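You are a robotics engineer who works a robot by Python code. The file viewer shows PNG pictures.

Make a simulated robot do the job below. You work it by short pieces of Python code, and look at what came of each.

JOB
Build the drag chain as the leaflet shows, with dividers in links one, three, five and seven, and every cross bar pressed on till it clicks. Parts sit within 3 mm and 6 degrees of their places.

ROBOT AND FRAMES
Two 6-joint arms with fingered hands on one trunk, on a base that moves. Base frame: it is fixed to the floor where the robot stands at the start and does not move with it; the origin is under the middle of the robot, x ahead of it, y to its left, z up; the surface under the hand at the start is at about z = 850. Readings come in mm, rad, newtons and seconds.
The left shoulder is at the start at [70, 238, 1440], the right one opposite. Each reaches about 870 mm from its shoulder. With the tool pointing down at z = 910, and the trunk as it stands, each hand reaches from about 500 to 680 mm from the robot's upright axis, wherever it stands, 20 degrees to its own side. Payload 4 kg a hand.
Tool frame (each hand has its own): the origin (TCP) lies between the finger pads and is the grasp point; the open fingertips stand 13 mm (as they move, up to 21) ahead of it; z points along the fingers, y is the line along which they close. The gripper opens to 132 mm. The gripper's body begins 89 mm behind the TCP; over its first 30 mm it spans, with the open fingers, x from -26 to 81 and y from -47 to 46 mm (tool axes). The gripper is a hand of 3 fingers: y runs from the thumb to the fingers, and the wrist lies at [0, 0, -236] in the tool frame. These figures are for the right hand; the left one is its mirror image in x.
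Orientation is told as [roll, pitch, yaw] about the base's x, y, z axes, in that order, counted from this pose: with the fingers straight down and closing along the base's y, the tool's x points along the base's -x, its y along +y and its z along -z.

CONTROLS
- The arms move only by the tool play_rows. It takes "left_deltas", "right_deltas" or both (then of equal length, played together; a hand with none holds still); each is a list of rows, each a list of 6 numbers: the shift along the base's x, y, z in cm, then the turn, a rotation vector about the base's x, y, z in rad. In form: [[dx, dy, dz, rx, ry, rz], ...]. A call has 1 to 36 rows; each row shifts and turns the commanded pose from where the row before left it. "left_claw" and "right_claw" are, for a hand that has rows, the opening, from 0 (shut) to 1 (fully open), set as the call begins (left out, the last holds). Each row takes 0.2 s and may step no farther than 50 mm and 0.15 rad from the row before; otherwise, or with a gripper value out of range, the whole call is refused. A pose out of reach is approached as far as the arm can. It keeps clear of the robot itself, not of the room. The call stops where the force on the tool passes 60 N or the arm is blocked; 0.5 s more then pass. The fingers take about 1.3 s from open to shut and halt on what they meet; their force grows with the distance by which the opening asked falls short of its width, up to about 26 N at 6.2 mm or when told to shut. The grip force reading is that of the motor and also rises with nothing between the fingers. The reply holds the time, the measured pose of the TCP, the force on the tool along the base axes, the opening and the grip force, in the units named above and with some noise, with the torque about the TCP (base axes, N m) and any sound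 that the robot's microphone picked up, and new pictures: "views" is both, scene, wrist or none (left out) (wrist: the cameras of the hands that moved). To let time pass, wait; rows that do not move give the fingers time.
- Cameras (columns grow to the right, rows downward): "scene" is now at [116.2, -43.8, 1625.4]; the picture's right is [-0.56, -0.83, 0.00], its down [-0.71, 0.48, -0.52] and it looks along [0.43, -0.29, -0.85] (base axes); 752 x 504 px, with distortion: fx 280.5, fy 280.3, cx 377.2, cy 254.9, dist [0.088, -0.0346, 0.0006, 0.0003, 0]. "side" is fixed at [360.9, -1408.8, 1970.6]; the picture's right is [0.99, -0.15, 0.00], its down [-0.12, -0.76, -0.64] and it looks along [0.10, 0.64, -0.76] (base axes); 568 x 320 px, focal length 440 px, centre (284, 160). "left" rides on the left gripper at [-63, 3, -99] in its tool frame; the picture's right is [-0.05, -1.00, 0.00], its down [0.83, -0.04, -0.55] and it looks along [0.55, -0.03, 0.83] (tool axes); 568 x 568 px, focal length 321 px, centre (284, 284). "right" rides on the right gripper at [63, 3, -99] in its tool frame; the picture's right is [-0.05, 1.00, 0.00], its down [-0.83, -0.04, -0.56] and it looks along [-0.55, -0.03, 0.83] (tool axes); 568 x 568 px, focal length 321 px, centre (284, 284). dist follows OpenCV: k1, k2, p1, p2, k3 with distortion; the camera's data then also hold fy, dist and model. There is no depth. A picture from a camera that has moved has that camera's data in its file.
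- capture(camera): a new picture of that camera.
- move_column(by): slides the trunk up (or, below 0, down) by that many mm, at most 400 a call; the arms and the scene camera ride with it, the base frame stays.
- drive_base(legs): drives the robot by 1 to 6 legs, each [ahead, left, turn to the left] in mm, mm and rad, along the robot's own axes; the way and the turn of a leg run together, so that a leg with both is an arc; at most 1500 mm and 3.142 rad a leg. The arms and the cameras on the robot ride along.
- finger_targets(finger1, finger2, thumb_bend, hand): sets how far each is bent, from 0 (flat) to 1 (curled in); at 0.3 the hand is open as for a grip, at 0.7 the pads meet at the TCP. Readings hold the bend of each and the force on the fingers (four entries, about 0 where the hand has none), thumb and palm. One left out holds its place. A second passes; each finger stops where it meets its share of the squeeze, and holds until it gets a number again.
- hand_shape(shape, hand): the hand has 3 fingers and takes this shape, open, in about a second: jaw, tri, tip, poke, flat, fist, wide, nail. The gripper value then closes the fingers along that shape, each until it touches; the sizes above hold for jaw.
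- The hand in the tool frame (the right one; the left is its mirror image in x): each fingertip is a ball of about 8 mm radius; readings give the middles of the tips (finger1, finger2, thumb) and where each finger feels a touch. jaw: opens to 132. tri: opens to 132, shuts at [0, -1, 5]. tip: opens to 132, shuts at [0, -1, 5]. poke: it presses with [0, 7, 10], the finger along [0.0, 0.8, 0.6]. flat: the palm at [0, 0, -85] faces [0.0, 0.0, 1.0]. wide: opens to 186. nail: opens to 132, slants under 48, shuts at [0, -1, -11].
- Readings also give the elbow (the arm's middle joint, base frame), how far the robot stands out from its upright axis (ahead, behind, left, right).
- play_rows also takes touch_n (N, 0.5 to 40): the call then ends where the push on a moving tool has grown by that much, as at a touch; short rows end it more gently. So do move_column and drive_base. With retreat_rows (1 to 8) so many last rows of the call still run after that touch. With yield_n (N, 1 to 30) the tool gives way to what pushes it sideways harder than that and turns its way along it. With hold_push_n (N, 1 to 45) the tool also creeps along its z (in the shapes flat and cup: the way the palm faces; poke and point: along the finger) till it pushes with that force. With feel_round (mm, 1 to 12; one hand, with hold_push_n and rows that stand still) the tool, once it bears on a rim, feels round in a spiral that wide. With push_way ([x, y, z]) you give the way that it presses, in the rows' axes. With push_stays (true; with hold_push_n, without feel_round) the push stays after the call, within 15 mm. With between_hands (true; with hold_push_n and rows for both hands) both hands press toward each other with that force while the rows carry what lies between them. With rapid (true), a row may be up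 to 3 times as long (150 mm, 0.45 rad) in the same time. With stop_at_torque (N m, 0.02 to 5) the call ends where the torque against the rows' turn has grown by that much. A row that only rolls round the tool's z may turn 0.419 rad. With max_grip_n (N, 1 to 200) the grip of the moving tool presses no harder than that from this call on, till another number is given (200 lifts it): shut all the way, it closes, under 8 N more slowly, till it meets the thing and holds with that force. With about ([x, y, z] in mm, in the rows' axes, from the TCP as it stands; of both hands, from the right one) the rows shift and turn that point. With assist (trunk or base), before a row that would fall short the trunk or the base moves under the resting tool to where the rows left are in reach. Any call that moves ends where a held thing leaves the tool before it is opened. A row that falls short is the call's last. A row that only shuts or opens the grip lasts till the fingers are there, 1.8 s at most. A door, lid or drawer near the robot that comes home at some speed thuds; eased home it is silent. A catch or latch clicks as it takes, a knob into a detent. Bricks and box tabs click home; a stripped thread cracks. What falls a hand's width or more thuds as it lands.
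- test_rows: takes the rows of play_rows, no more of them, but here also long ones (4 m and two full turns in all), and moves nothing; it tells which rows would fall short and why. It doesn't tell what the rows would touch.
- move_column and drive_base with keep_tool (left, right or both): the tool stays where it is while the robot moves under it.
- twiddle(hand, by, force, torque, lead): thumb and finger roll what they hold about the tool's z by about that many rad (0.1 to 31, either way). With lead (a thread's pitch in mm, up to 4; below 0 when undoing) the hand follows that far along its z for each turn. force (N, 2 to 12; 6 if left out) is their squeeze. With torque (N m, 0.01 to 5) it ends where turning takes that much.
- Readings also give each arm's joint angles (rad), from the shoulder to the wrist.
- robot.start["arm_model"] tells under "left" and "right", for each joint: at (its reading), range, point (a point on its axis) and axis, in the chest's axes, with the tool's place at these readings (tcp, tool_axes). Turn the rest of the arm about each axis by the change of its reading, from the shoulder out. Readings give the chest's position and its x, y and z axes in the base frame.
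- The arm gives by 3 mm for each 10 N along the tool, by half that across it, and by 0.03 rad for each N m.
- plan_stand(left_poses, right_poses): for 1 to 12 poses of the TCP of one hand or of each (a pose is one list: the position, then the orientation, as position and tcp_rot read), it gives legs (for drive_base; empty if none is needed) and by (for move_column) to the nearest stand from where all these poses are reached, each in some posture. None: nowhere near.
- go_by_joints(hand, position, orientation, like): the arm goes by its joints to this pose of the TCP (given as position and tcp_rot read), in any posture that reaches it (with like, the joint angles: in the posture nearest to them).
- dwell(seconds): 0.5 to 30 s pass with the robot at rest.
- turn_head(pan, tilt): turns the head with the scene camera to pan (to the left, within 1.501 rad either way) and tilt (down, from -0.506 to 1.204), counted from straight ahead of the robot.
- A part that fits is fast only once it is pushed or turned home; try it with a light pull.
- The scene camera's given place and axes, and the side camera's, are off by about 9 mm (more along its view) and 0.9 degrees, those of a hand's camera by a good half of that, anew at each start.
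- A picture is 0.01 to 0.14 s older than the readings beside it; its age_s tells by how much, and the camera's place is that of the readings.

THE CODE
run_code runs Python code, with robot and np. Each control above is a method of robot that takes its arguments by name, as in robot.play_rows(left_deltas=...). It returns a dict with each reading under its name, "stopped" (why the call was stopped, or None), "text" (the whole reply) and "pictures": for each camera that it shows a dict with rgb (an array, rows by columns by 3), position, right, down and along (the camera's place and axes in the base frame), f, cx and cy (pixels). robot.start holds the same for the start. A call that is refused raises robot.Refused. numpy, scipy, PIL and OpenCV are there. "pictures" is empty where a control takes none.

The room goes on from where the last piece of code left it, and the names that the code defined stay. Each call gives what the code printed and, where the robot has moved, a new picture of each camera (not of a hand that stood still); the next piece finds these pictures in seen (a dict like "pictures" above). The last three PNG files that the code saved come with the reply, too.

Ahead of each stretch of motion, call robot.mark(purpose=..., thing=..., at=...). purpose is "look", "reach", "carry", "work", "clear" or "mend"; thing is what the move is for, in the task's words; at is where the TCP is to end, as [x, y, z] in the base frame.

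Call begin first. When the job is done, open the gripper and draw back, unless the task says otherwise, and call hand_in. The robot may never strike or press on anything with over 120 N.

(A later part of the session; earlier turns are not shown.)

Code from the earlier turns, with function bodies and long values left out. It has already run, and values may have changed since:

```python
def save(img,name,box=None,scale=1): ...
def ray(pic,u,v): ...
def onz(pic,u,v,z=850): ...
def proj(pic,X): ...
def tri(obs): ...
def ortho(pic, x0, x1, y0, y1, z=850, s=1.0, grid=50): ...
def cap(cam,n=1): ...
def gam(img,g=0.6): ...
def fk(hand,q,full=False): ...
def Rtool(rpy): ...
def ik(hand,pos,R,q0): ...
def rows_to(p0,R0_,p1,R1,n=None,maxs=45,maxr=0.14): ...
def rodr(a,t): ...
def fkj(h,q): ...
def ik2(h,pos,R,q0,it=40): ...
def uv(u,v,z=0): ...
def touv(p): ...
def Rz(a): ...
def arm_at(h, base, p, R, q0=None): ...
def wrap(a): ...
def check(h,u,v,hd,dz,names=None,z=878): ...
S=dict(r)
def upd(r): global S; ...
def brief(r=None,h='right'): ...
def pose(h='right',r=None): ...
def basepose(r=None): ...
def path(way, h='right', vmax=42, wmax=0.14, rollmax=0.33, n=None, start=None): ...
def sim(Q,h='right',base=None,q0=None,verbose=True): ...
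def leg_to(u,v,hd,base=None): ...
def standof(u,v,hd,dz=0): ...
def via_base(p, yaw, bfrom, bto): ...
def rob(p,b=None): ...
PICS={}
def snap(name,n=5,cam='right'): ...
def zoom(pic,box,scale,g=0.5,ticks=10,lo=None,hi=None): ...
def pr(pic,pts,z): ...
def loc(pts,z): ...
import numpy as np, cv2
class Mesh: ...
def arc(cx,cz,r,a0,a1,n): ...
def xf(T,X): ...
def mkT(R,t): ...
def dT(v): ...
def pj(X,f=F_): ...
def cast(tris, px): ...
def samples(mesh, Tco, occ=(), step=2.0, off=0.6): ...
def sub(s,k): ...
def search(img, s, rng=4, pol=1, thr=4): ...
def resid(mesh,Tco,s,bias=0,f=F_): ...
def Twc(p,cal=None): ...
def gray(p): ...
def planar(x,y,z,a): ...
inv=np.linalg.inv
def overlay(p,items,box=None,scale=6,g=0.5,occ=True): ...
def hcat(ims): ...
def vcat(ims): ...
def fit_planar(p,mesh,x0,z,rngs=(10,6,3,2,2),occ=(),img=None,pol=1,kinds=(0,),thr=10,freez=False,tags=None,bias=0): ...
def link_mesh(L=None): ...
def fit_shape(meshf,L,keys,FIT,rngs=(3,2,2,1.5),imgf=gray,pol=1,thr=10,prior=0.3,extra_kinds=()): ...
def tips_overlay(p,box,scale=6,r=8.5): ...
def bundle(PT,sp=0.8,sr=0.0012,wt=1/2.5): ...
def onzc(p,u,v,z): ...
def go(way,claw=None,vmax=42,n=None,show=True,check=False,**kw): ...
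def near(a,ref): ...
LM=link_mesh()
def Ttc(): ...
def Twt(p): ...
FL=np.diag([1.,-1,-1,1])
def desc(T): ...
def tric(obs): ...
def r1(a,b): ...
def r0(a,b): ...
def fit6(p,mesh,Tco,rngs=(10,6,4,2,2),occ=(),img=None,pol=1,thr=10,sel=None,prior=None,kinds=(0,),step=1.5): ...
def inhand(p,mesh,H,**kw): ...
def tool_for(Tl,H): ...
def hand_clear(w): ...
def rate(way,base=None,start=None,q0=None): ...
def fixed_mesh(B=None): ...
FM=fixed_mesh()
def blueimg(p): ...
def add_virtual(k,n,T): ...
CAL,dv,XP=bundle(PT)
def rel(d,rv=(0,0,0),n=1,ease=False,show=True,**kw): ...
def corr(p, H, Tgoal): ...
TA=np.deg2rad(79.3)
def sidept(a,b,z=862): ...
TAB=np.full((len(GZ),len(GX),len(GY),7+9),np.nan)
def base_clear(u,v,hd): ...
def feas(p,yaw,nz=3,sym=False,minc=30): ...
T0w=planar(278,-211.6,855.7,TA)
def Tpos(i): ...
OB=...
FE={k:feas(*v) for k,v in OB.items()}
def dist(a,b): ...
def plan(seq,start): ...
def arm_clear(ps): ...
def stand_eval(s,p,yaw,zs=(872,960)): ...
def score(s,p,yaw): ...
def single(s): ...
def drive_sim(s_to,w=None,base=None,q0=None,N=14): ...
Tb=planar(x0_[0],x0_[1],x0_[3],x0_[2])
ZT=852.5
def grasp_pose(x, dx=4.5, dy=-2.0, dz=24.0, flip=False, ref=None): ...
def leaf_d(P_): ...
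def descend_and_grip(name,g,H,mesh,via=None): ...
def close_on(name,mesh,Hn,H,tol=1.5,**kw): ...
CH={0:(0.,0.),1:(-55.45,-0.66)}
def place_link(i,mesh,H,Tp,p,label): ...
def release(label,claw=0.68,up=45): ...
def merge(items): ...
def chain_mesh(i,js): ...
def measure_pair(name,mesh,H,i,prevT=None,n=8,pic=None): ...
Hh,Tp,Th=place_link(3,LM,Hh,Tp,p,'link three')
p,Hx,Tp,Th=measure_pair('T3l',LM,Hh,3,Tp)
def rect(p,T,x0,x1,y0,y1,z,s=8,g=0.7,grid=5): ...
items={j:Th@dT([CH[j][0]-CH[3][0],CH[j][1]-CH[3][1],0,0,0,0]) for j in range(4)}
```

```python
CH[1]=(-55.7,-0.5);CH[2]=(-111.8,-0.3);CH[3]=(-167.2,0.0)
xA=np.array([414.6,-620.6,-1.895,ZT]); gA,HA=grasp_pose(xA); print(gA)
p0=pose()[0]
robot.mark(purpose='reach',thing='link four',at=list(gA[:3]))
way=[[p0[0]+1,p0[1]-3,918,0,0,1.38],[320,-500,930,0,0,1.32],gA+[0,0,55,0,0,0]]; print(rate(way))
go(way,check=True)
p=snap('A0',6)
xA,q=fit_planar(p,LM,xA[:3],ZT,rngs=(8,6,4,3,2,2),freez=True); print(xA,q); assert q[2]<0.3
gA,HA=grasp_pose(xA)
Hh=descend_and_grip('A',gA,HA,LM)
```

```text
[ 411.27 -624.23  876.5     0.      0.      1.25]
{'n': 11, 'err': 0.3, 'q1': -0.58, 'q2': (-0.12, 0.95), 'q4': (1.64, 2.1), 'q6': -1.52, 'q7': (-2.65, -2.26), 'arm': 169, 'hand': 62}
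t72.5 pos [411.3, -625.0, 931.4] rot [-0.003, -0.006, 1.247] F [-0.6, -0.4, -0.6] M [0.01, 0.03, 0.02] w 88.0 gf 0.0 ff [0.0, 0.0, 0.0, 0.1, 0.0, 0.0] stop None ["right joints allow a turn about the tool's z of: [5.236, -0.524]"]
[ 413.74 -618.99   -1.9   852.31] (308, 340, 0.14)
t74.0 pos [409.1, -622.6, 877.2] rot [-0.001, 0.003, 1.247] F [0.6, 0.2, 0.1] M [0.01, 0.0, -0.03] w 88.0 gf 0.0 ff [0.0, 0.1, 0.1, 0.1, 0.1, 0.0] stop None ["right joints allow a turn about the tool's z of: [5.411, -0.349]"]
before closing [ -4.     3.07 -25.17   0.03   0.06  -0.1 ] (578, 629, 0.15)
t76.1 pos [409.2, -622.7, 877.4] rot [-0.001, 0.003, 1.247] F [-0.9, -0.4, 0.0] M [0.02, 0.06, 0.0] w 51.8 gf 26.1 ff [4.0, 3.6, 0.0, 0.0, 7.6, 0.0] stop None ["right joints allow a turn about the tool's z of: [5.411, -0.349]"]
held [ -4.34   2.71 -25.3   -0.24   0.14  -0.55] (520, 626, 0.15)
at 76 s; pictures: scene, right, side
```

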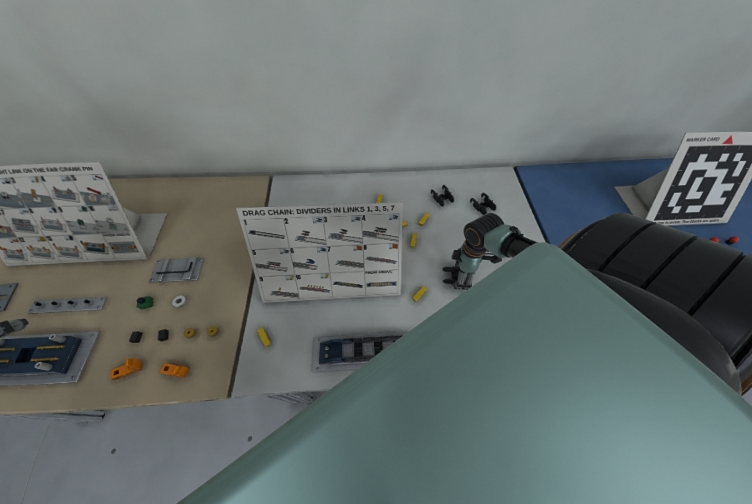

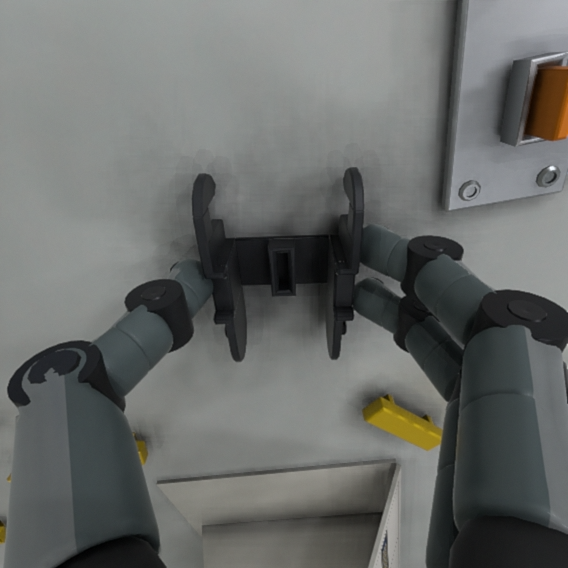

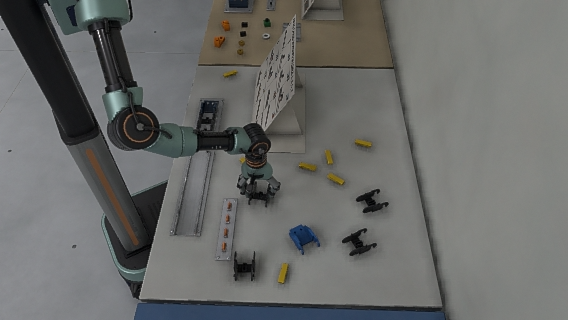

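```python
def carry_place(i,mesh,H,mids,label,lift=42):
    g=tool_for(T0w@dT([-56*i,0,0,0,0,0]),H); w0=np.r_[pose()[0],S['right_tcp_rot']]
    g[5]=near(g[5],-1.76)
    way=([np.r_[w0[:2],w0[2]+lift,0,0,w0[5]]] if lift else [])+list(mids)+[g+[0,0,38,0,0,0]]
    rt=rate(way); print(rt); assert rt['hand']>25
    robot.mark(purpose='carry',thing=label,at=list(g[:3]))
    go(way,check=True)
    p,H,Tp,Th=measure_pair('T%dh'%i,mesh,H,i)
    H,Tp,Th=place_link(i,mesh,H,Tp,p,label)
    r_=desc(inv(Tp)@Th); print('result',r_)
    assert abs(r_[2])<1.0 and abs(r_[0]+56)<2 and abs(r_[4])<1.5
    CH[i]=(CH[i-1][0]+r_[0],0.0); print(CH)
    return H,Tp,Th
Hh,Tp,Th=carry_place(4,LM,Hh,[[330,-525,928,0,0,-0.3]],'link four')
```

```text
{'n': 31, 'err': 0.3, 'q1': -0.67, 'q2': (0.12, 0.91), 'q4': (1.47, 2.12), 'q6': -1.46, 'q7': (-2.53, 0.6), 'arm': 161, 'hand': 67}
t82.8 pos [240.3, -424.6, 917.8] rot [-0.006, 0.001, -1.753] F [-0.3, -0.1, -0.6] M [0.02, 0.04, 0.02] w 50.4 gf 25.9 ff [12.0, 12.4, 0.0, 0.0, 24.5, 0.1] stop None ["right joints allow a turn about the tool's z of: [2.269, -3.491]"]
T4h in hand [ -4.03   1.77 -24.75   0.61  -0.65  -0.58] (535, 625, 0.14) prev [ 246.15 -375.93  857.15] 79.23 (351, 399, 0.23) held in prev [-53.39  -2.35  37.24   1.01  -0.65  -0.16]
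t84.0 pos [238.4, -428.0, 912.4] rot [0.011, -0.01, -1.743] F [-0.4, 0.4, -0.2] M [0.0, 0.01, -0.01] w 50.4 gf 25.9 ff [12.1, 12.4, 0.0, 0.1, 24.5, 0.1] stop None ["right joints allow a turn about the tool's z of: [2.269, -3.491]"]
T4i in hand [ -4.02   1.76 -24.73   0.59  -0.65  -0.58] (539, 615, 0.13) prev [ 245.78 -377.38  855.97] 79.2 (377, 416, 0.19) held in prev [-56.5   -1.07  32.34  -0.01   0.09   0.25]
last correction [-0.97  0.04 -2.83] [ 1.5  -0.12 -2.62]
t86.5 pos [237.3, -430.1, 881.0] rot [0.011, -0.01, -1.743] F [0.8, 0.7, 0.5] M [-0.02, 0.0, -0.01] w 50.4 gf 26.6 ff [13.0, 13.1, 0.0, 0.0, 25.6, 0.0] stop stopped in row 9 (right hand): the force on the tool changed by as much as was asked; the commanded pose now lies on the row's line, as far along as the tool got ["right joints allow a turn about the tool's z of: [2.269, -3.491]", "stopped in row 9 (right hand): the force on the tool changed by as much as was asked; the commanded pose now lies on the row's line, as far along as the tool got"]
T4j in hand [ -3.96   1.69 -24.48   0.74  -0.72  -0.6 ] (410, 503, 0.14) prev [ 244.94 -379.77  856.88] 79.2 (360, 427, 0.19) held in prev [-56.29  -0.4   -0.05   0.27  -0.09   0.21]
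result [-56.29  -0.4   -0.05   0.27  -0.09   0.21]
{0: (0.0, 0.0), 1: (-55.7, -0.5), 2: (-111.8, -0.3), 3: (-167.2, 0.0), 4: (-223.48999999999998, 0.0)}
at 87 s; pictures: scene, right, side, a.png
```

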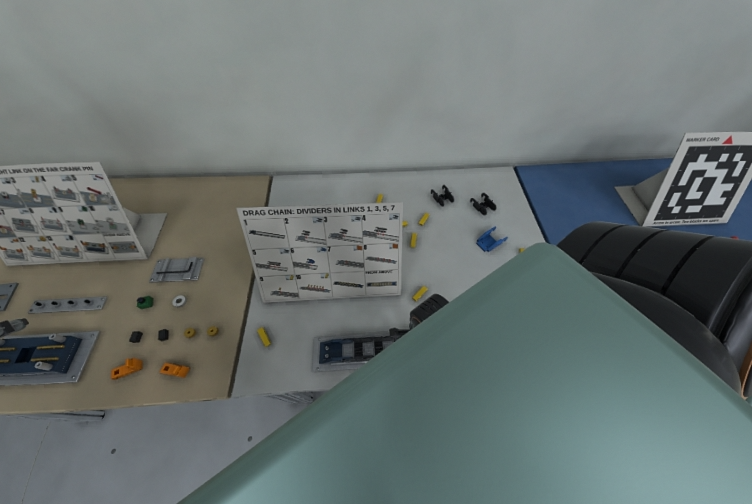

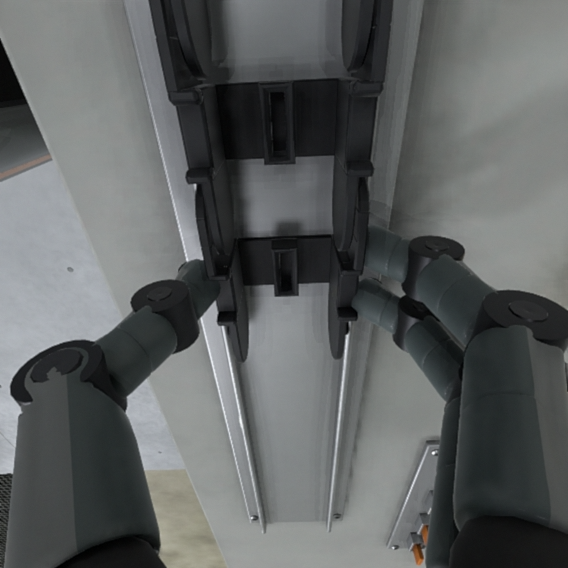

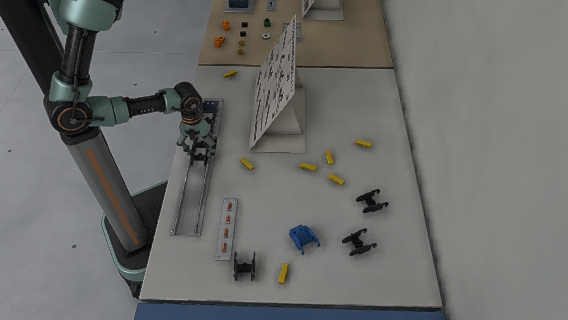

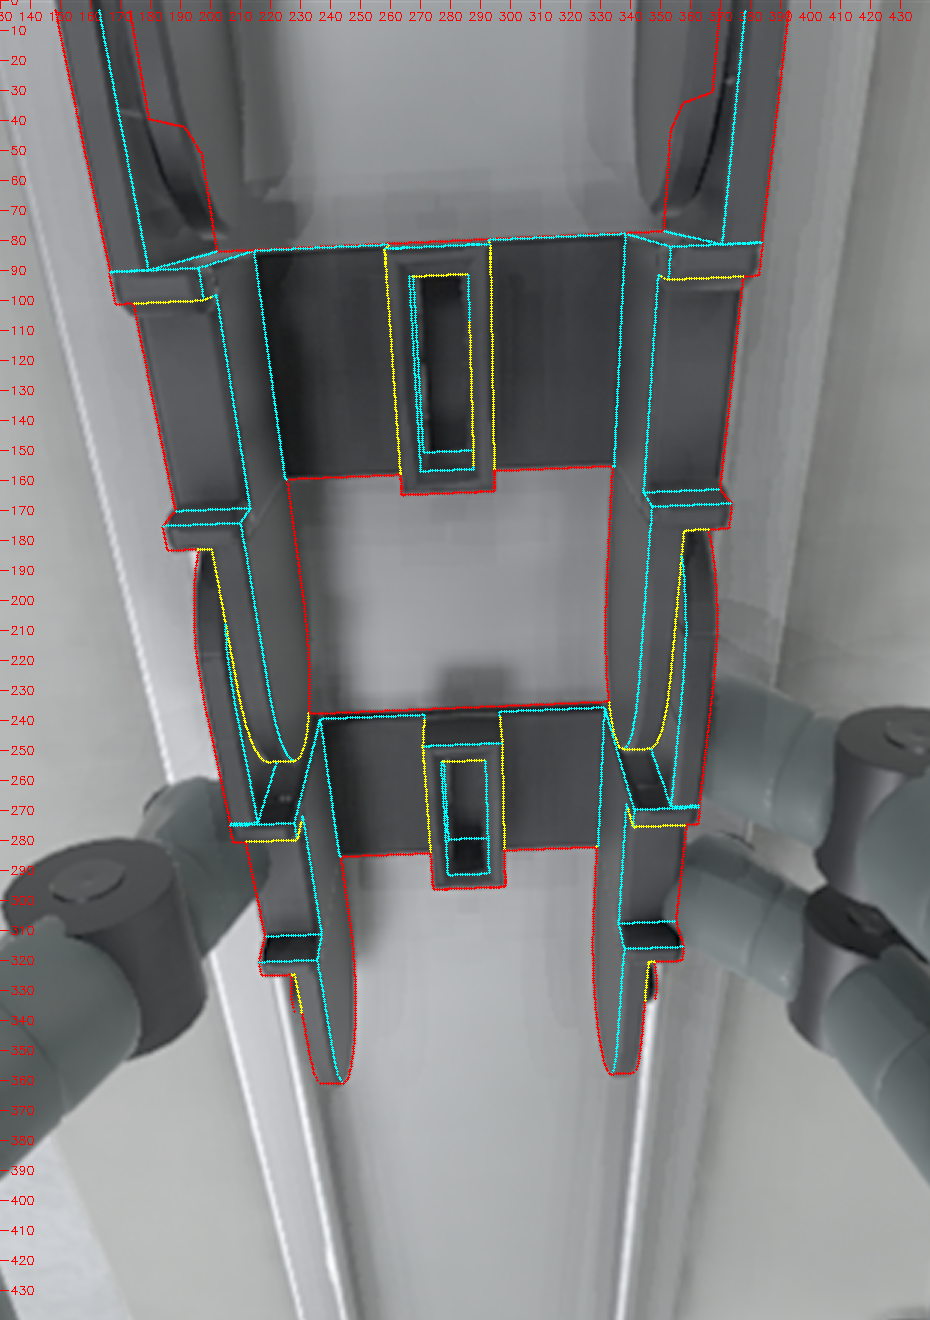

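```python
release('link four')
p,Hx,Tp,Th=measure_pair('T4l',LM,Hh,4,Tp)
okz=(TAB[...,1]>-0.22)&(TAB[...,1]<1.2)&(TAB[...,3]>0.45)&(TAB[...,3]<2.35)&(TAB[...,0]>-0.9)&(TAB[...,5]>-1.9)
for k in 'CDE': FE[k]=feas(*OB[k])
FE['blue']=feas(*OB['blue'])
for i in range(1,9): FE[i]=feas(Tpos(i),-100.7,2)
import itertools
for order in itertools.permutations('CDE'):
    seq=[]
    for i,k in enumerate(order): seq+=[k,i+5]
    print(plan(seq+['blue',8],(0,-265,30)))
save(hcat([zoom(PICS['R2'],(345,365,450,460),6,0.7),zoom(PICS['B0'],(70,210,205,335),5,0.7)]),'a.png')
save(hcat([zoom(PICS['G_a'],(0,0,568,568),2,0.7,ticks=50)]),'b.png')
```

```text
t88.2 pos [237.1, -430.1, 880.8] rot [0.011, -0.01, -1.743] F [-0.3, 0.4, -0.4] M [-0.03, 0.03, 0.01] w 86.6 gf 0.1 ff [0.0, 0.1, 0.0, 0.0, 0.0, 0.1] stop None ["right joints allow a turn about the tool's z of: [2.269, -3.491]"]
T4l in hand [ -3.87   1.78 -24.29   0.69  -0.64  -0.6 ] (473, 494, 0.14) prev [ 245.04 -379.8   856.85] 79.21 (359, 416, 0.2) held in prev [-56.25   0.05  -0.03   0.24  -0.     0.2 ]
(1308.6164646240634, [('C', (40, -280, 10)), (5, (40, -280, 10)), ('D', (180, -320, 30)), (6, (100, -340, 20)), ('E', (180, -360, 20)), (7, (100, -360, 10)), ('blue', (100, -360, 10)), (8, (100, -360, 10))])
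(1334.5233508869387, [('C', (40, -280, 10)), (5, (40, -280, 10)), ('E', (180, -360, 20)), (6, (100, -340, 20)), ('D', (180, -360, 30)), (7, (100, -360, 10)), ('blue', (100, -360, 10)), (8, (100, -360, 10))])
(1227.5367585356241, [('D', (160, -300, 40)), (5, (40, -280, 10)), ('C', (40, -280, 10)), (6, (40, -280, 10)), ('E', (180, -360, 20)), (7, (100, -360, 10)), ('blue', (100, -360, 10)), (8, (100, -360, 10))])
(1086.7394785735155, [('D', (160, -300, 40)), (5, (80, -320, 30)), ('E', (160, -360, 30)), (6, (80, -340, 10)), ('C', (80, -340, 10)), (7, (80, -340, 10)), ('blue', (80, -340, 10)), (8, (80, -340, 10))])
(1261.2739910410241, [('E', (180, -300, 30)), (5, (40, -280, 10)), ('C', (40, -280, 10)), (6, (40, -280, 10)), ('D', (180, -320, 30)), (7, (100, -320, 10)), ('blue', (100, -320, 10)), (8, (100, -320, 10))])
(1116.942015996585, [('E', (160, -360, 30)), (5, (80, -320, 30)), ('D', (180, -320, 30)), (6, (80, -320, 10)), ('C', (80, -320, 10)), (7, (80, -320, 10)), ('blue', (80, -320, 10)), (8, (80, -320, 10))])
at 88 s; pictures: scene, right, side, a.png, b.png
```

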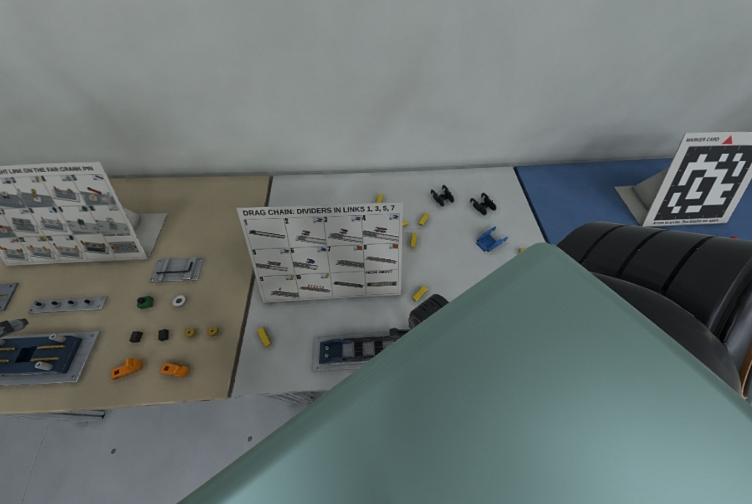

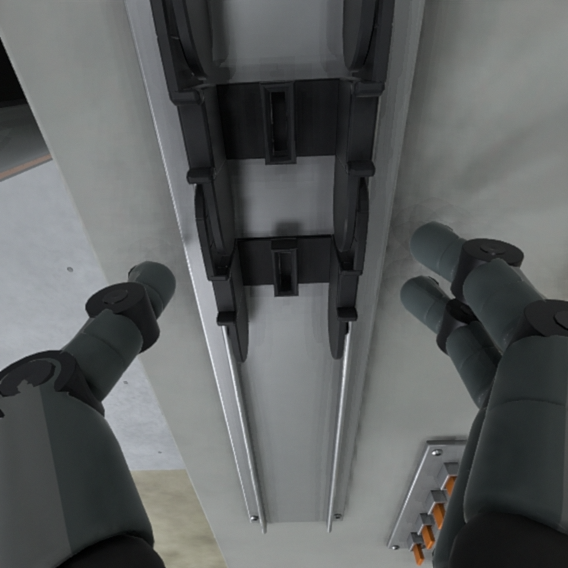

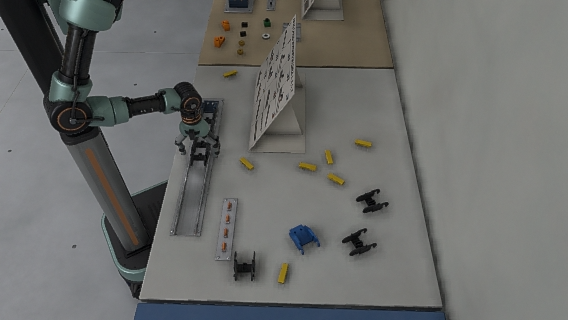

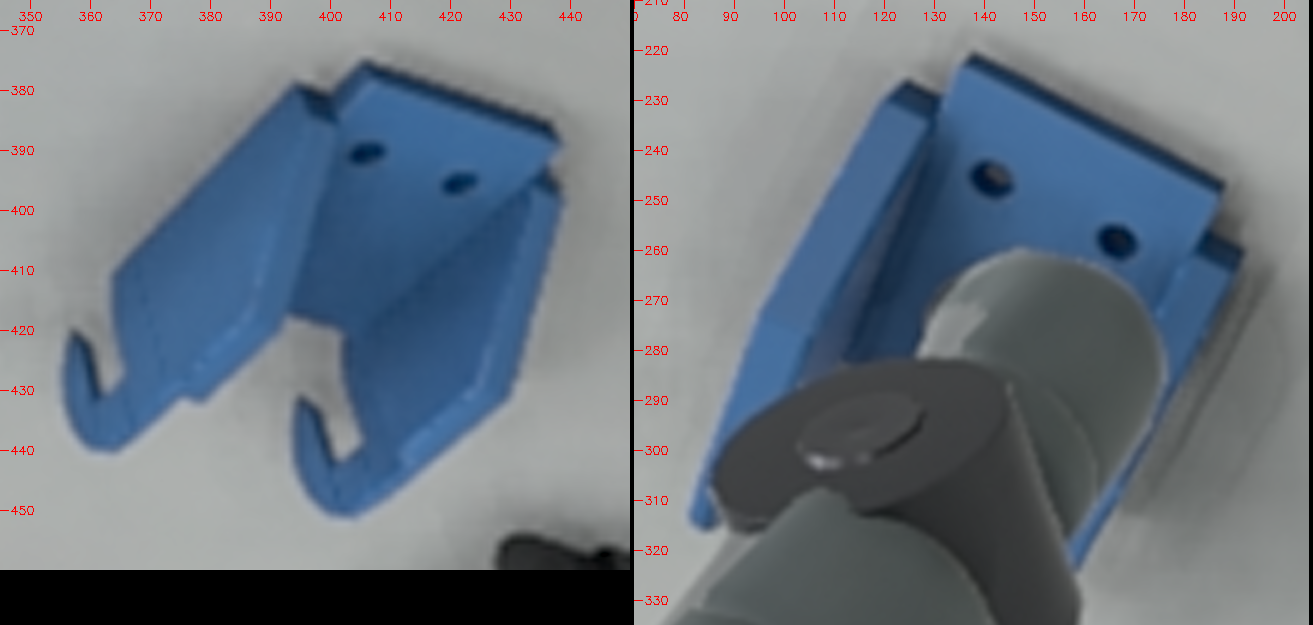

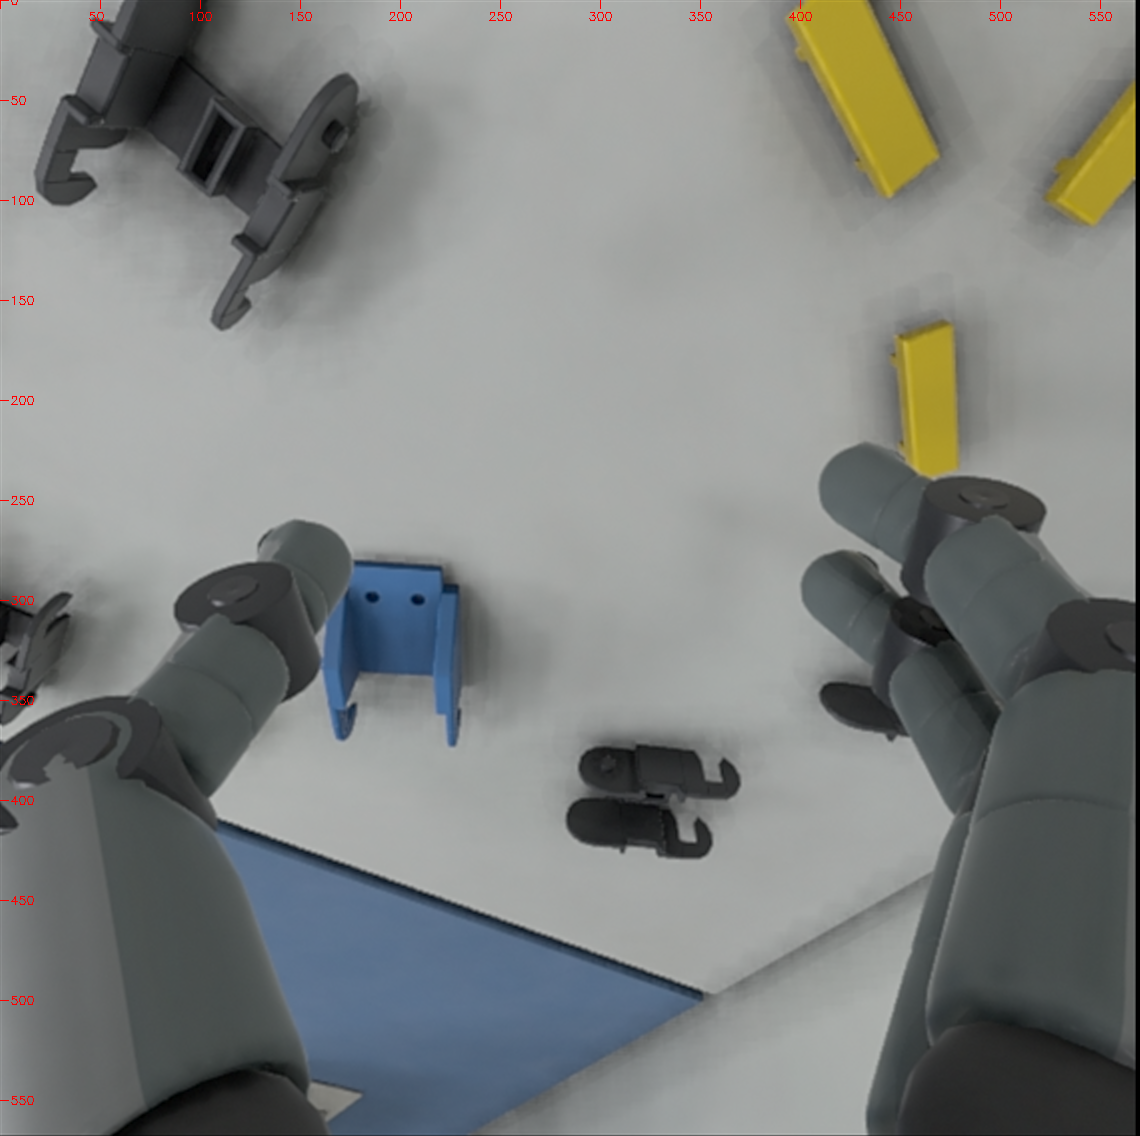

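```python
def reach_link(name,x0,stand,label,mids=(),hz=60,mesh=None,gp=None,img=None):
    mesh=mesh or LM; gp=gp or {}
    x0=np.array(x0,float); b=basepose(); w0=np.r_[pose()[0],S['right_tcp_rot']]
    g,H=grasp_pose(x0,**gp); bt=standof(*stand) if stand else b
    w=via_base(g[:3]+[0,0,hz],g[5],b,bt)
    q7=stand_eval(stand,g[:2],np.rad2deg(g[5]))[0][0][6] if stand else None
    way=[np.r_[w0[0],w0[1]-2,w0[2]+42,0,0,w0[5]]]+list(mids)+[w]
    rt=rate(way); o=sim(path(way)[1],verbose=False); print(rt,'q7 at pick',q7); assert rt['hand']>25 and max(np.abs(rt['q7']))<2.95
    if stand:
        ds,_=drive_sim(stand,w,q0=o[-1,:7]); print(ds); assert min(ds['arm'],ds['hand'],ds['column'],ds['legs'])>30
    robot.mark(purpose='reach',thing=label,at=list(g[:3]))
    go(way,check=True)
    if stand: r=upd(robot.drive_base(legs=[leg_to(*stand[:3])])); brief()
    p=snap(name+'0',6)
    x,q=fit_planar(p,mesh,x0[:3],ZT,rngs=(10,8,6,4,3,2,2),freez=True,img=None if img is None else img(p)); print(x,q); assert q[2]<0.35
    return x
sD=(150,-350,42,50); print(stand_eval(sD,(750,-700),-168,zs=(876,940)),base_clear(*sD[:3]))
xD=reach_link('D',(745.8,-700.9,0.21,ZT),sD,'link five',mids=[[340,-570,928,0,0,-2.3]])
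g,H=grasp_pose(xD); Hh=descend_and_grip('D',g-[0,0,0.5,0,0,0],H,LM)
```

```text
[(array([ 0.37,  0.7 ,  0.  ,  0.51,  0.74, -1.11,  1.24]), 0.2944941990695332, 175.98000429169892), (array([ 0.15,  0.83,  0.  ,  0.93,  0.87, -1.29,  1.45]), 0.16908295287668162, 220.8402151499767)] (60.14403624291464, 123.42490421447386)
{'n': 16, 'err': 0.1, 'q1': -0.68, 'q2': (0.09, 0.97), 'q4': (0.91, 2.14), 'q6': -1.46, 'q7': (0.57, 1.47), 'arm': 182, 'hand': 93} q7 at pick 1.1992561839611913
{'arm': 216, 'hand': 192, 'column': 60, 'legs': 121, 'wall': 49}
t92.5 pos [536.5, -714.5, 934.4] rot [0.004, 0.0, -3.138] F [-0.5, -0.3, 0.2] M [0.0, 0.0, 0.01] w 86.8 gf 0.0 ff [0.0, 0.0, 0.0, 0.1, 0.1, 0.0] stop None ["right joints allow a turn about the tool's z of: [1.571, -4.363]"]
t94.6 pos [751.7, -702.8, 933.8] rot [0.0, -0.004, -2.937] F [0.1, -0.6, -0.8] M [0.02, -0.02, -0.04] w 86.8 gf 0.2 ff [0.0, 0.0, 0.1, 0.0, 0.1, 0.1] stop None []
[ 744.69 -700.96    0.21  854.07] (295, 339, 0.14)
t95.5 pos [748.9, -701.7, 877.6] rot [0.0, -0.006, -2.937] F [-0.3, -0.2, -0.5] M [0.01, 0.0, -0.01] w 86.8 gf 0.0 ff [0.0, 0.0, 0.0, 0.0, 0.0, 0.1] stop None ["right joints allow a turn about the tool's z of: [1.571, -4.189]"]
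before closing [ -2.67   1.36 -25.93   0.12  -0.33   0.06] (534, 631, 0.16)
t96.2 pos [750.0, -698.9, 876.2] rot [0.002, -0.003, -2.936] F [0.2, 0.5, -1.0] M [0.0, -0.03, 0.0] w 75.6 gf 0.0 ff [0.0, 0.0, 0.0, 0.0, 0.0, 0.0] stop None ["right joints allow a turn about the tool's z of: [1.745, -4.189]"]
t97.2 pos [750.1, -699.1, 876.3] rot [0.002, -0.003, -2.937] F [0.5, -1.1, 0.1] M [0.0, 0.0, 0.04] w 53.2 gf 4.6 ff [1.0, 1.4, 0.1, 0.0, 2.3, 0.0] stop None ["right joints allow a turn about the tool's z of: [1.745, -4.189]"]
held [ -4.02   2.28 -24.61   0.26  -0.18  -0.42] (476, 629, 0.16)
at 97 s; pictures: scene, right, left, side
```

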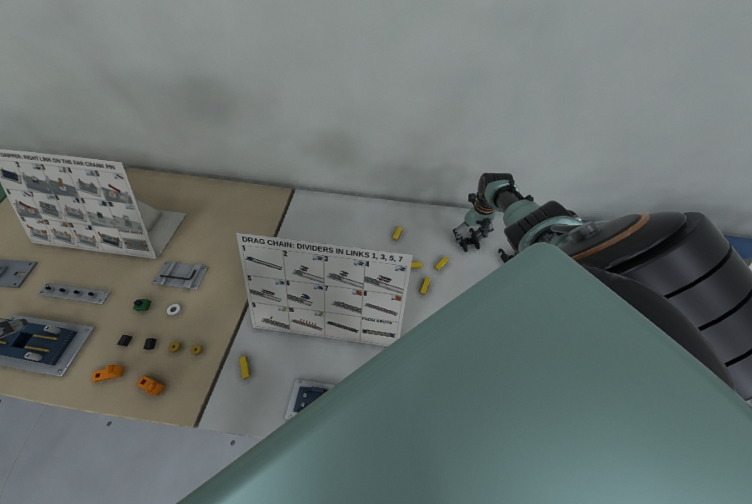

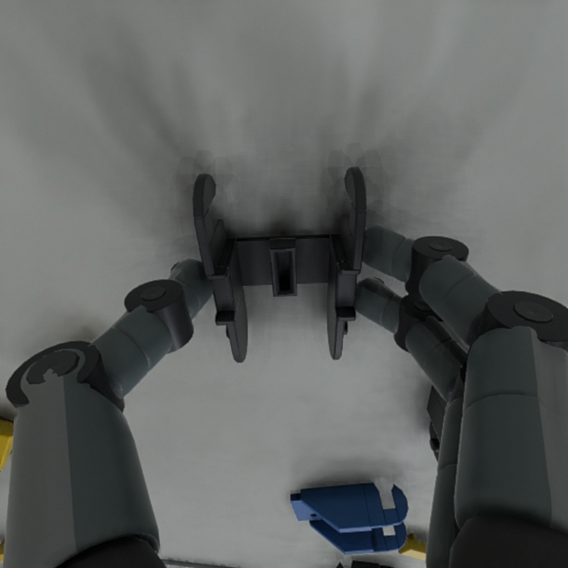

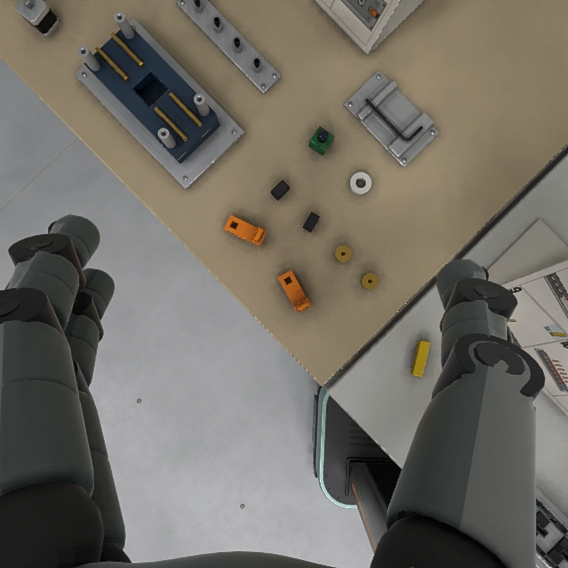

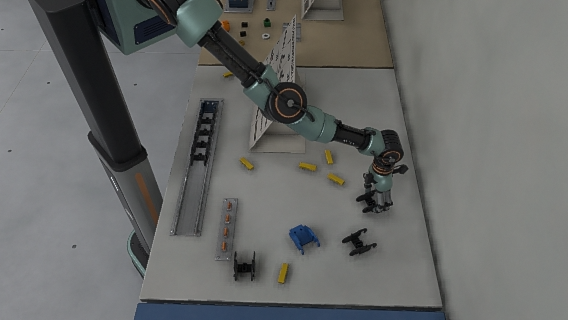

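```python
def wait_grip(f=20):
    for k in range(3):
        if S['right_gripper_force']>f and S['right_finger forces'][4]>0.55*f: return
        r=upd(robot.play_rows(right_deltas=[[0]*6])); brief()
    assert S['right_gripper_force']>f
def lift_drive(stand,label,i,up=52):
    wait_grip()
    w0=np.r_[pose()[0],S['right_tcp_rot']]; w=np.r_[w0[:2],w0[2]+up,0,0,w0[5]]
    o=sim(path([w])[1],verbose=False); ds,w1=drive_sim(stand,w,q0=o[-1,:7]); print(ds,w1); assert min(ds['arm'],ds['hand'],ds['column'],ds['legs'])>30
    robot.mark(purpose='carry',thing=label,at=list(Tpos(i)+[0,0,24]))
    go(w,check=True)
    r=upd(robot.drive_base(legs=[leg_to(*stand[:3])])); brief()
sP=(50,-320,30,50)
lift_drive(sP,'link five',5)
p=snap('D3',5); Hh,q=inhand(p,LM,Hh,rngs=(4,3,2,2)); print(desc(Hh),q)
w0=np.r_[pose()[0],S['right_tcp_rot']]; print(w0)
if w0[5]>0: S['right_tcp_rot'][2]-=2*np.pi
Hh,Tp,Th=carry_place(5,LM,Hh,[[380,-640,926,0,0,-2.4]],'link five',lift=0)
```

```text
t97.8 pos [750.1, -699.2, 876.1] rot [0.002, -0.003, -2.937] F [-0.6, 0.2, 0.8] M [0.01, 0.0, -0.02] w 50.6 gf 26.3 ff [12.0, 11.8, 0.1, 0.1, 23.7, 0.0] stop None ["right joints allow a turn about the tool's z of: [1.745, -4.189]"]
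{'arm': 214, 'hand': 247, 'column': 58, 'legs': 125, 'wall': 50} [ 572.03 -782.05  928.1     0.      0.     -3.15]
t98.7 pos [750.3, -702.1, 930.3] rot [0.002, 0.01, -2.937] F [0.1, 0.3, -0.3] M [0.02, -0.02, -0.01] w 50.8 gf 26.2 ff [12.1, 12.3, 0.0, 0.0, 24.5, 0.0] stop None ["right joints allow a turn about the tool's z of: [1.571, -4.363]"]
t100.4 pos [573.5, -780.9, 931.6] rot [0.002, 0.009, 3.138] F [-0.7, -0.2, 0.2] M [0.0, -0.02, 0.01] w 50.8 gf 26.5 ff [12.2, 12.4, 0.1, 0.1, 24.5, 0.0] stop None []
[ -3.84   1.72 -24.24   0.63  -0.48  -0.22] (494, 632, 0.14)
[ 573.5  -780.9   931.6     0.      0.01    3.14]
{'n': 12, 'err': 0.2, 'q1': -0.8, 'q2': (-0.04, 0.94), 'q4': (0.9, 2.17), 'q6': -1.39, 'q7': (0.51, 1.5), 'arm': 204, 'hand': 117}
t102.4 pos [382.0, -640.3, 923.1] rot [0.002, 0.005, -2.398] F [0.4, 0.6, 0.9] M [-0.01, 0.02, -0.02] w 8.8 gf 0.1 ff [0.0, 0.1, 0.1, 0.0, 0.0, 0.1] stop stopped in row 8 (right hand): the held thing left the tool; the commanded pose is now the measured one ["right joints allow a turn about the tool's z of: [1.396, -4.363]", 'stopped in row 8 (right hand): the held thing left the tool; the commanded pose is now the measured one']
numpy/_core/fromnumeric.py:3860: RuntimeWarning: Mean of empty slice.
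  return _methods._mean(a, axis=axis, dtype=dtype,
numpy/_core/_methods.py:144: RuntimeWarning: invalid value encountered in scalar divide
  ret = ret.dtype.type(ret / rcount)
T5h in hand [ -2.65   2.06 -21.26   2.26  -4.     0.42] (64, 623, 0.42) prev [ 236.51 -431.2   855.7 ] 79.3 (0, 0, nan) held in prev [-179.78 -177.78   47.31    2.01   -4.18  -36.49]
Traceback (most recent call last):
  File "code53", line 19, in <module>
    Hh,Tp,Th=carry_place(5,LM,Hh,[[380,-640,926,0,0,-2.4]],'link five',lift=0)
             ~~~~~~~~~~~^^^^^^^^^^^^^^^^^^^^^^^^^^^^^^^^^^^^^^^^^^^^^^^^^^^^^^
  File "code50", line 9, in carry_place
    p,H,Tp,Th=measure_pair('T%dh'%i,mesh,H,i)
              ~~~~~~~~~~~~^^^^^^^^^^^^^^^^^^^
  File "code46", line 16, in measure_pair
    assert q[2]<0.4 and q1[2]<0.4
           ^^^^^^^^^^^^^^^^^^^^^^
AssertionError
at 103 s; pictures: scene, right, left, side
```

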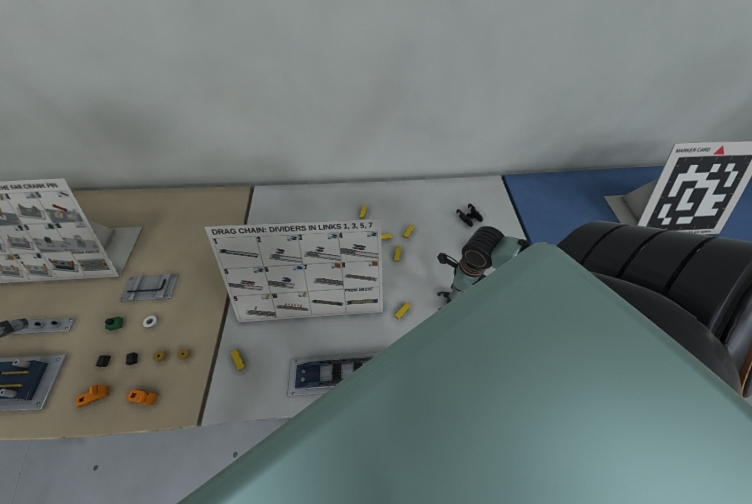

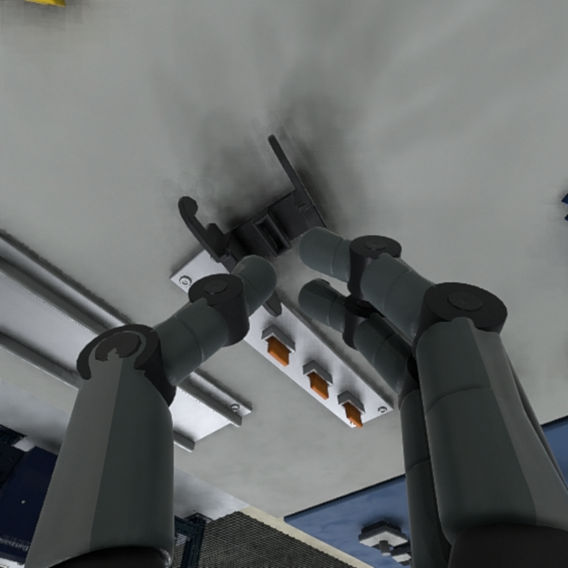

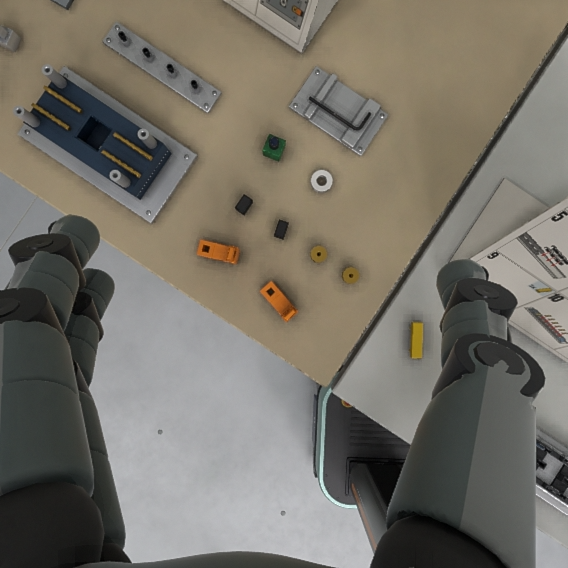

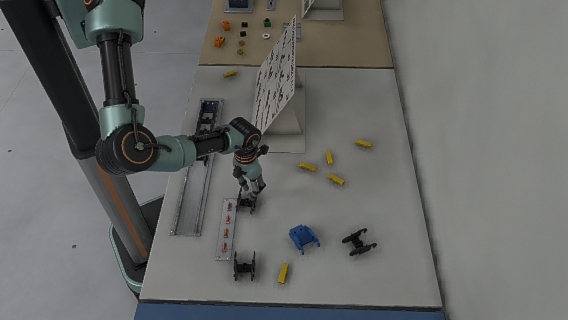

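```python
print(S['text'][-900:])
p=snap('drop',10); S2=cap('side',6)
a=onzc(p,270,233,860); b_=onzc(p,230,168,866); ang=np.arctan2(b_[1]-a[1],b_[0]-a[0]); print(a,np.rad2deg(ang))
def nofinger(s):
    q=s['p']; return ~(((q[:,0]>295)&(q[:,1]>222))|((q[:,0]<282)&(q[:,1]>252)&(q[:,0]>200)))
T,q=fit6(p,LM,inv(Twc(p))@planar(a[0],a[1],ZT,ang),rngs=(12,10,8,6,4,3,2,2),sel=nofinger,prior=[.02,.02,.3,2,2,2]); Td=Twc(p)@T; print(desc(Td),q)
save(overlay(p,[(LM,Td)],scale=4.5,box=(150,120,400,360),g=0.55),'a.png')
save(zoom(S2,(195,160,300,290),9,0.7),'b.png')
print(XP['ds1'],XP['ds2'])
```

```text
.3, 923.1]
right_tcp_rot: [0.002, 0.005, -2.398]
right_force: [0.4, 0.6, 0.9]
right_moment: [-0.01, 0.02, -0.02]
right_grip_width: 8.8
right_gripper_force: 0.1
right_shape: jaw
right_bend: [0.67, 0.67, 0.67]
right_finger forces: [0.0, 0.1, 0.1, 0.0, 0.0, 0.1]
right_fingertips: [[12.2, 13.1, 6.1], [-12.1, 12.0, 5.5], [0.3, -14.7, 4.6]]
right_joint angles: [-0.639, 0.88, 0.0, 1.895, 0.737, -1.154, 1.456]
right_elbow: [137.5, -785.5, 1307.4]
right joints allow a turn about the tool's z of: [1.396, -4.363]
trunk travel left (down, up): [-936.0, 4.0]
robot x, y, heading: [-2.4, -323.1, 0.355]
stands out: [553.0, 260.0, 577.0, 561.0]
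chest position: [0.8, -323.2, 1489.8]
chest axes: [[0.9381, 0.3463, -0.0023], [-0.3463, 0.9381, 0.0011], [0.0025, -0.0003, 1.0]]
head pan, tilt: [-0.599, 1.021]
stopped in row 8 (right hand): the held thing left the tool; the commanded pose is now the measured one
[ 367.7  -638.97  860.  ] 65.63020992690114
[ 368.09 -638.95  854.51    5.68   -0.22   70.86] (178, 204, 0.11)
[ 307.73 -619.21  856.8 ] [ 335.29 -624.41  856.96]
at 103 s; pictures: a.png, b.png
```

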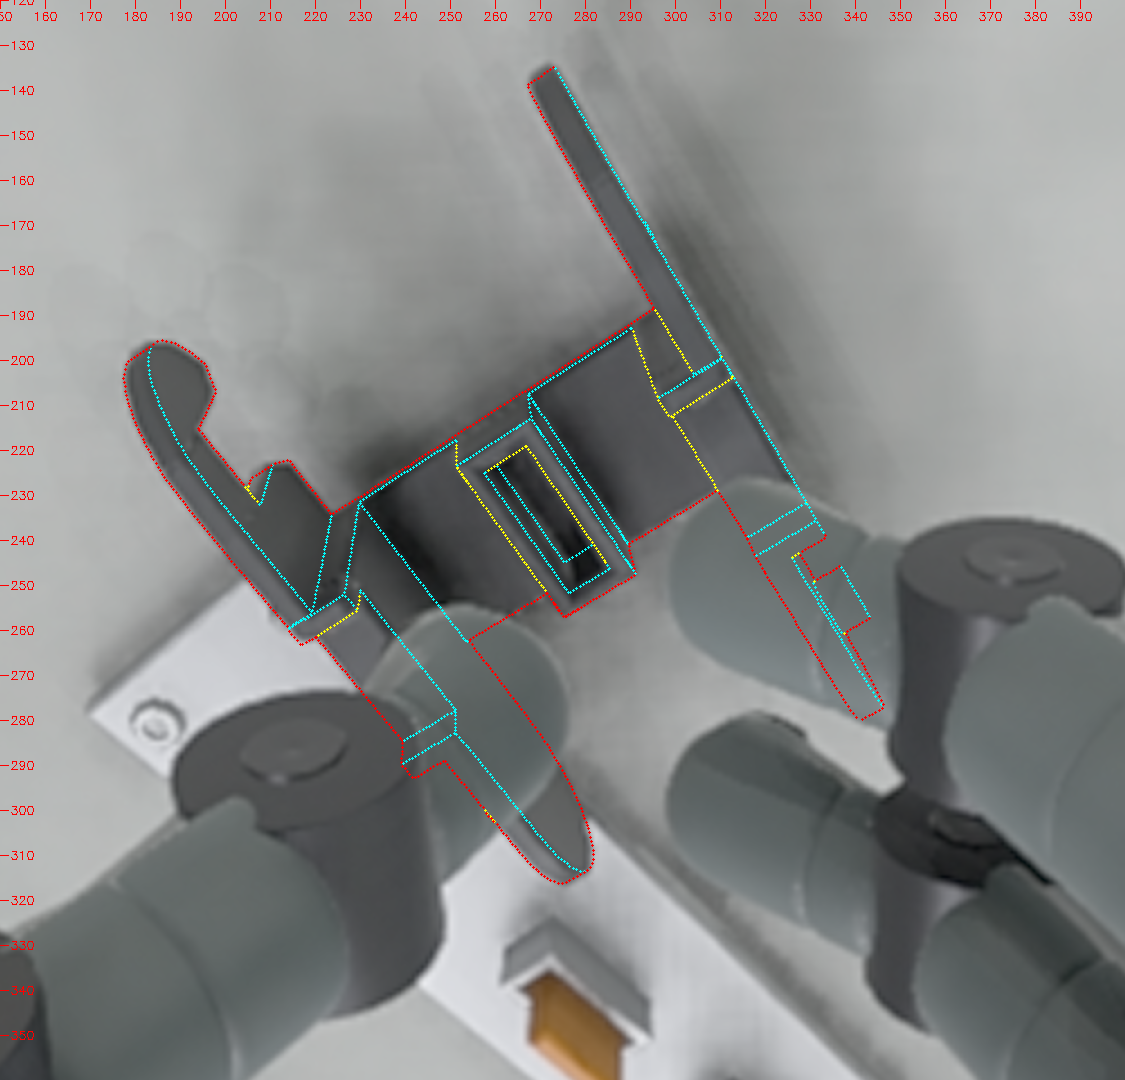

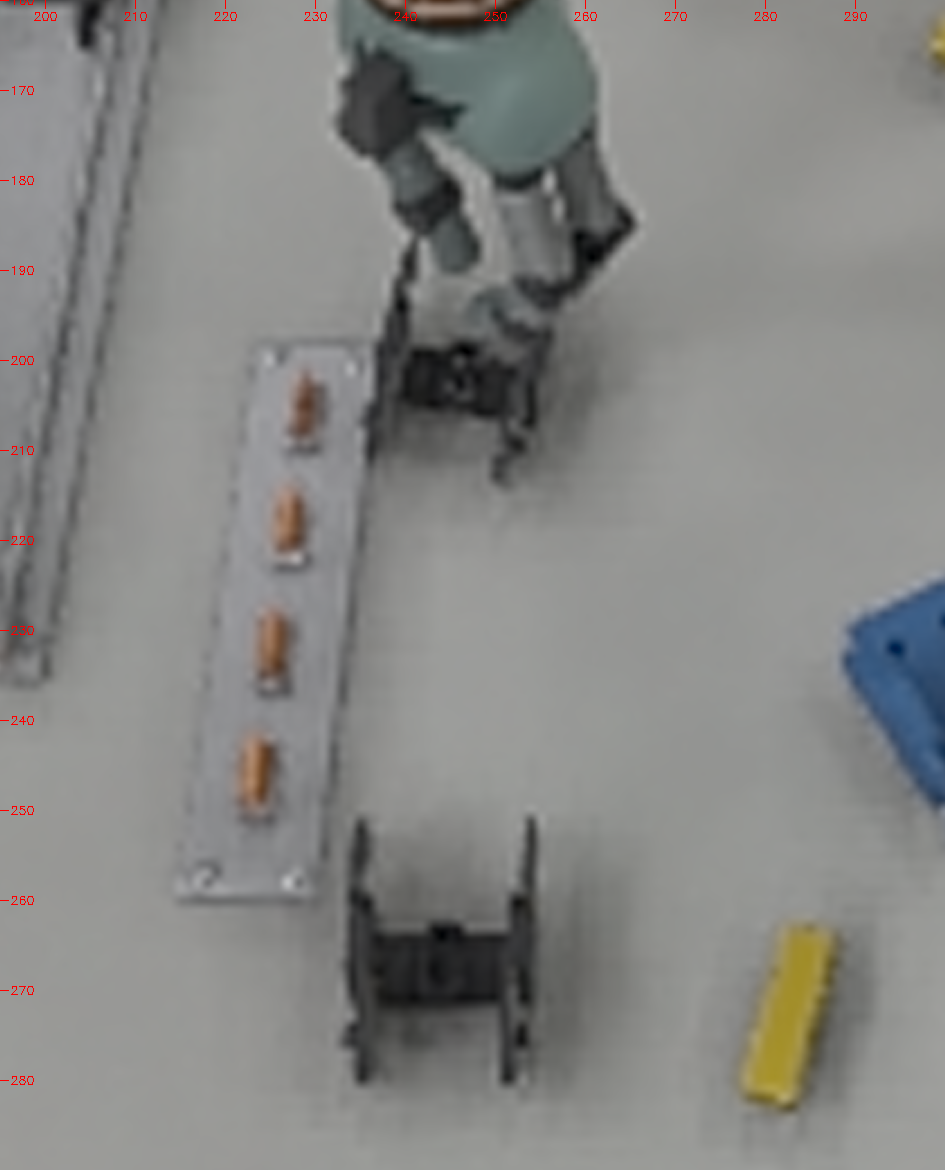

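```python
H=planar(-4.5,1.8,-23.0,0)
g=tool_for(Td,H); g[5]=near(g[5],-1.9); print(g)
hv=tool_for(Td@dT([0,0,36,0,0,0]),H); hv[5]=g[5]
robot.mark(purpose='mend',thing='link five, which slipped',at=list(g[:3]))
go(hv,claw=0.57,n=7,check=True)
p=snap('D4',8); print(S['right_grip_width'])
T,q=fit6(p,LM,inv(Twc(p))@Td,rngs=(8,6,4,3,2,2),prior=[.02,.02,.1,2,2,2]); Td=Twc(p)@T; print(desc(Td),q,desc(FL@Ttc()@T))
save(overlay(p,[(LM,Td)],scale=3,box=(100,60,480,420),g=0.55),'a.png')
```

```text
[ 373.38 -636.12  877.23   -0.1     0.     -1.9 ]
t104.5 pos [376.4, -636.7, 915.2] rot [-0.095, 0.004, -1.905] F [-0.4, -1.0, 0.3] M [-0.03, -0.04, -0.02] w 75.0 gf 0.0 ff [0.1, 0.0, 0.0, 0.0, 0.0, 0.0] stop None ["right joints allow a turn about the tool's z of: [2.094, -3.84]"]
75.0
[ 368.52 -638.91  855.07    5.54   -0.19   71.  ] (441, 525, 0.13) [ -3.27  -0.25 -60.95  -0.04   0.01   0.23]
at 104 s; pictures: scene, right, side, a.png
```

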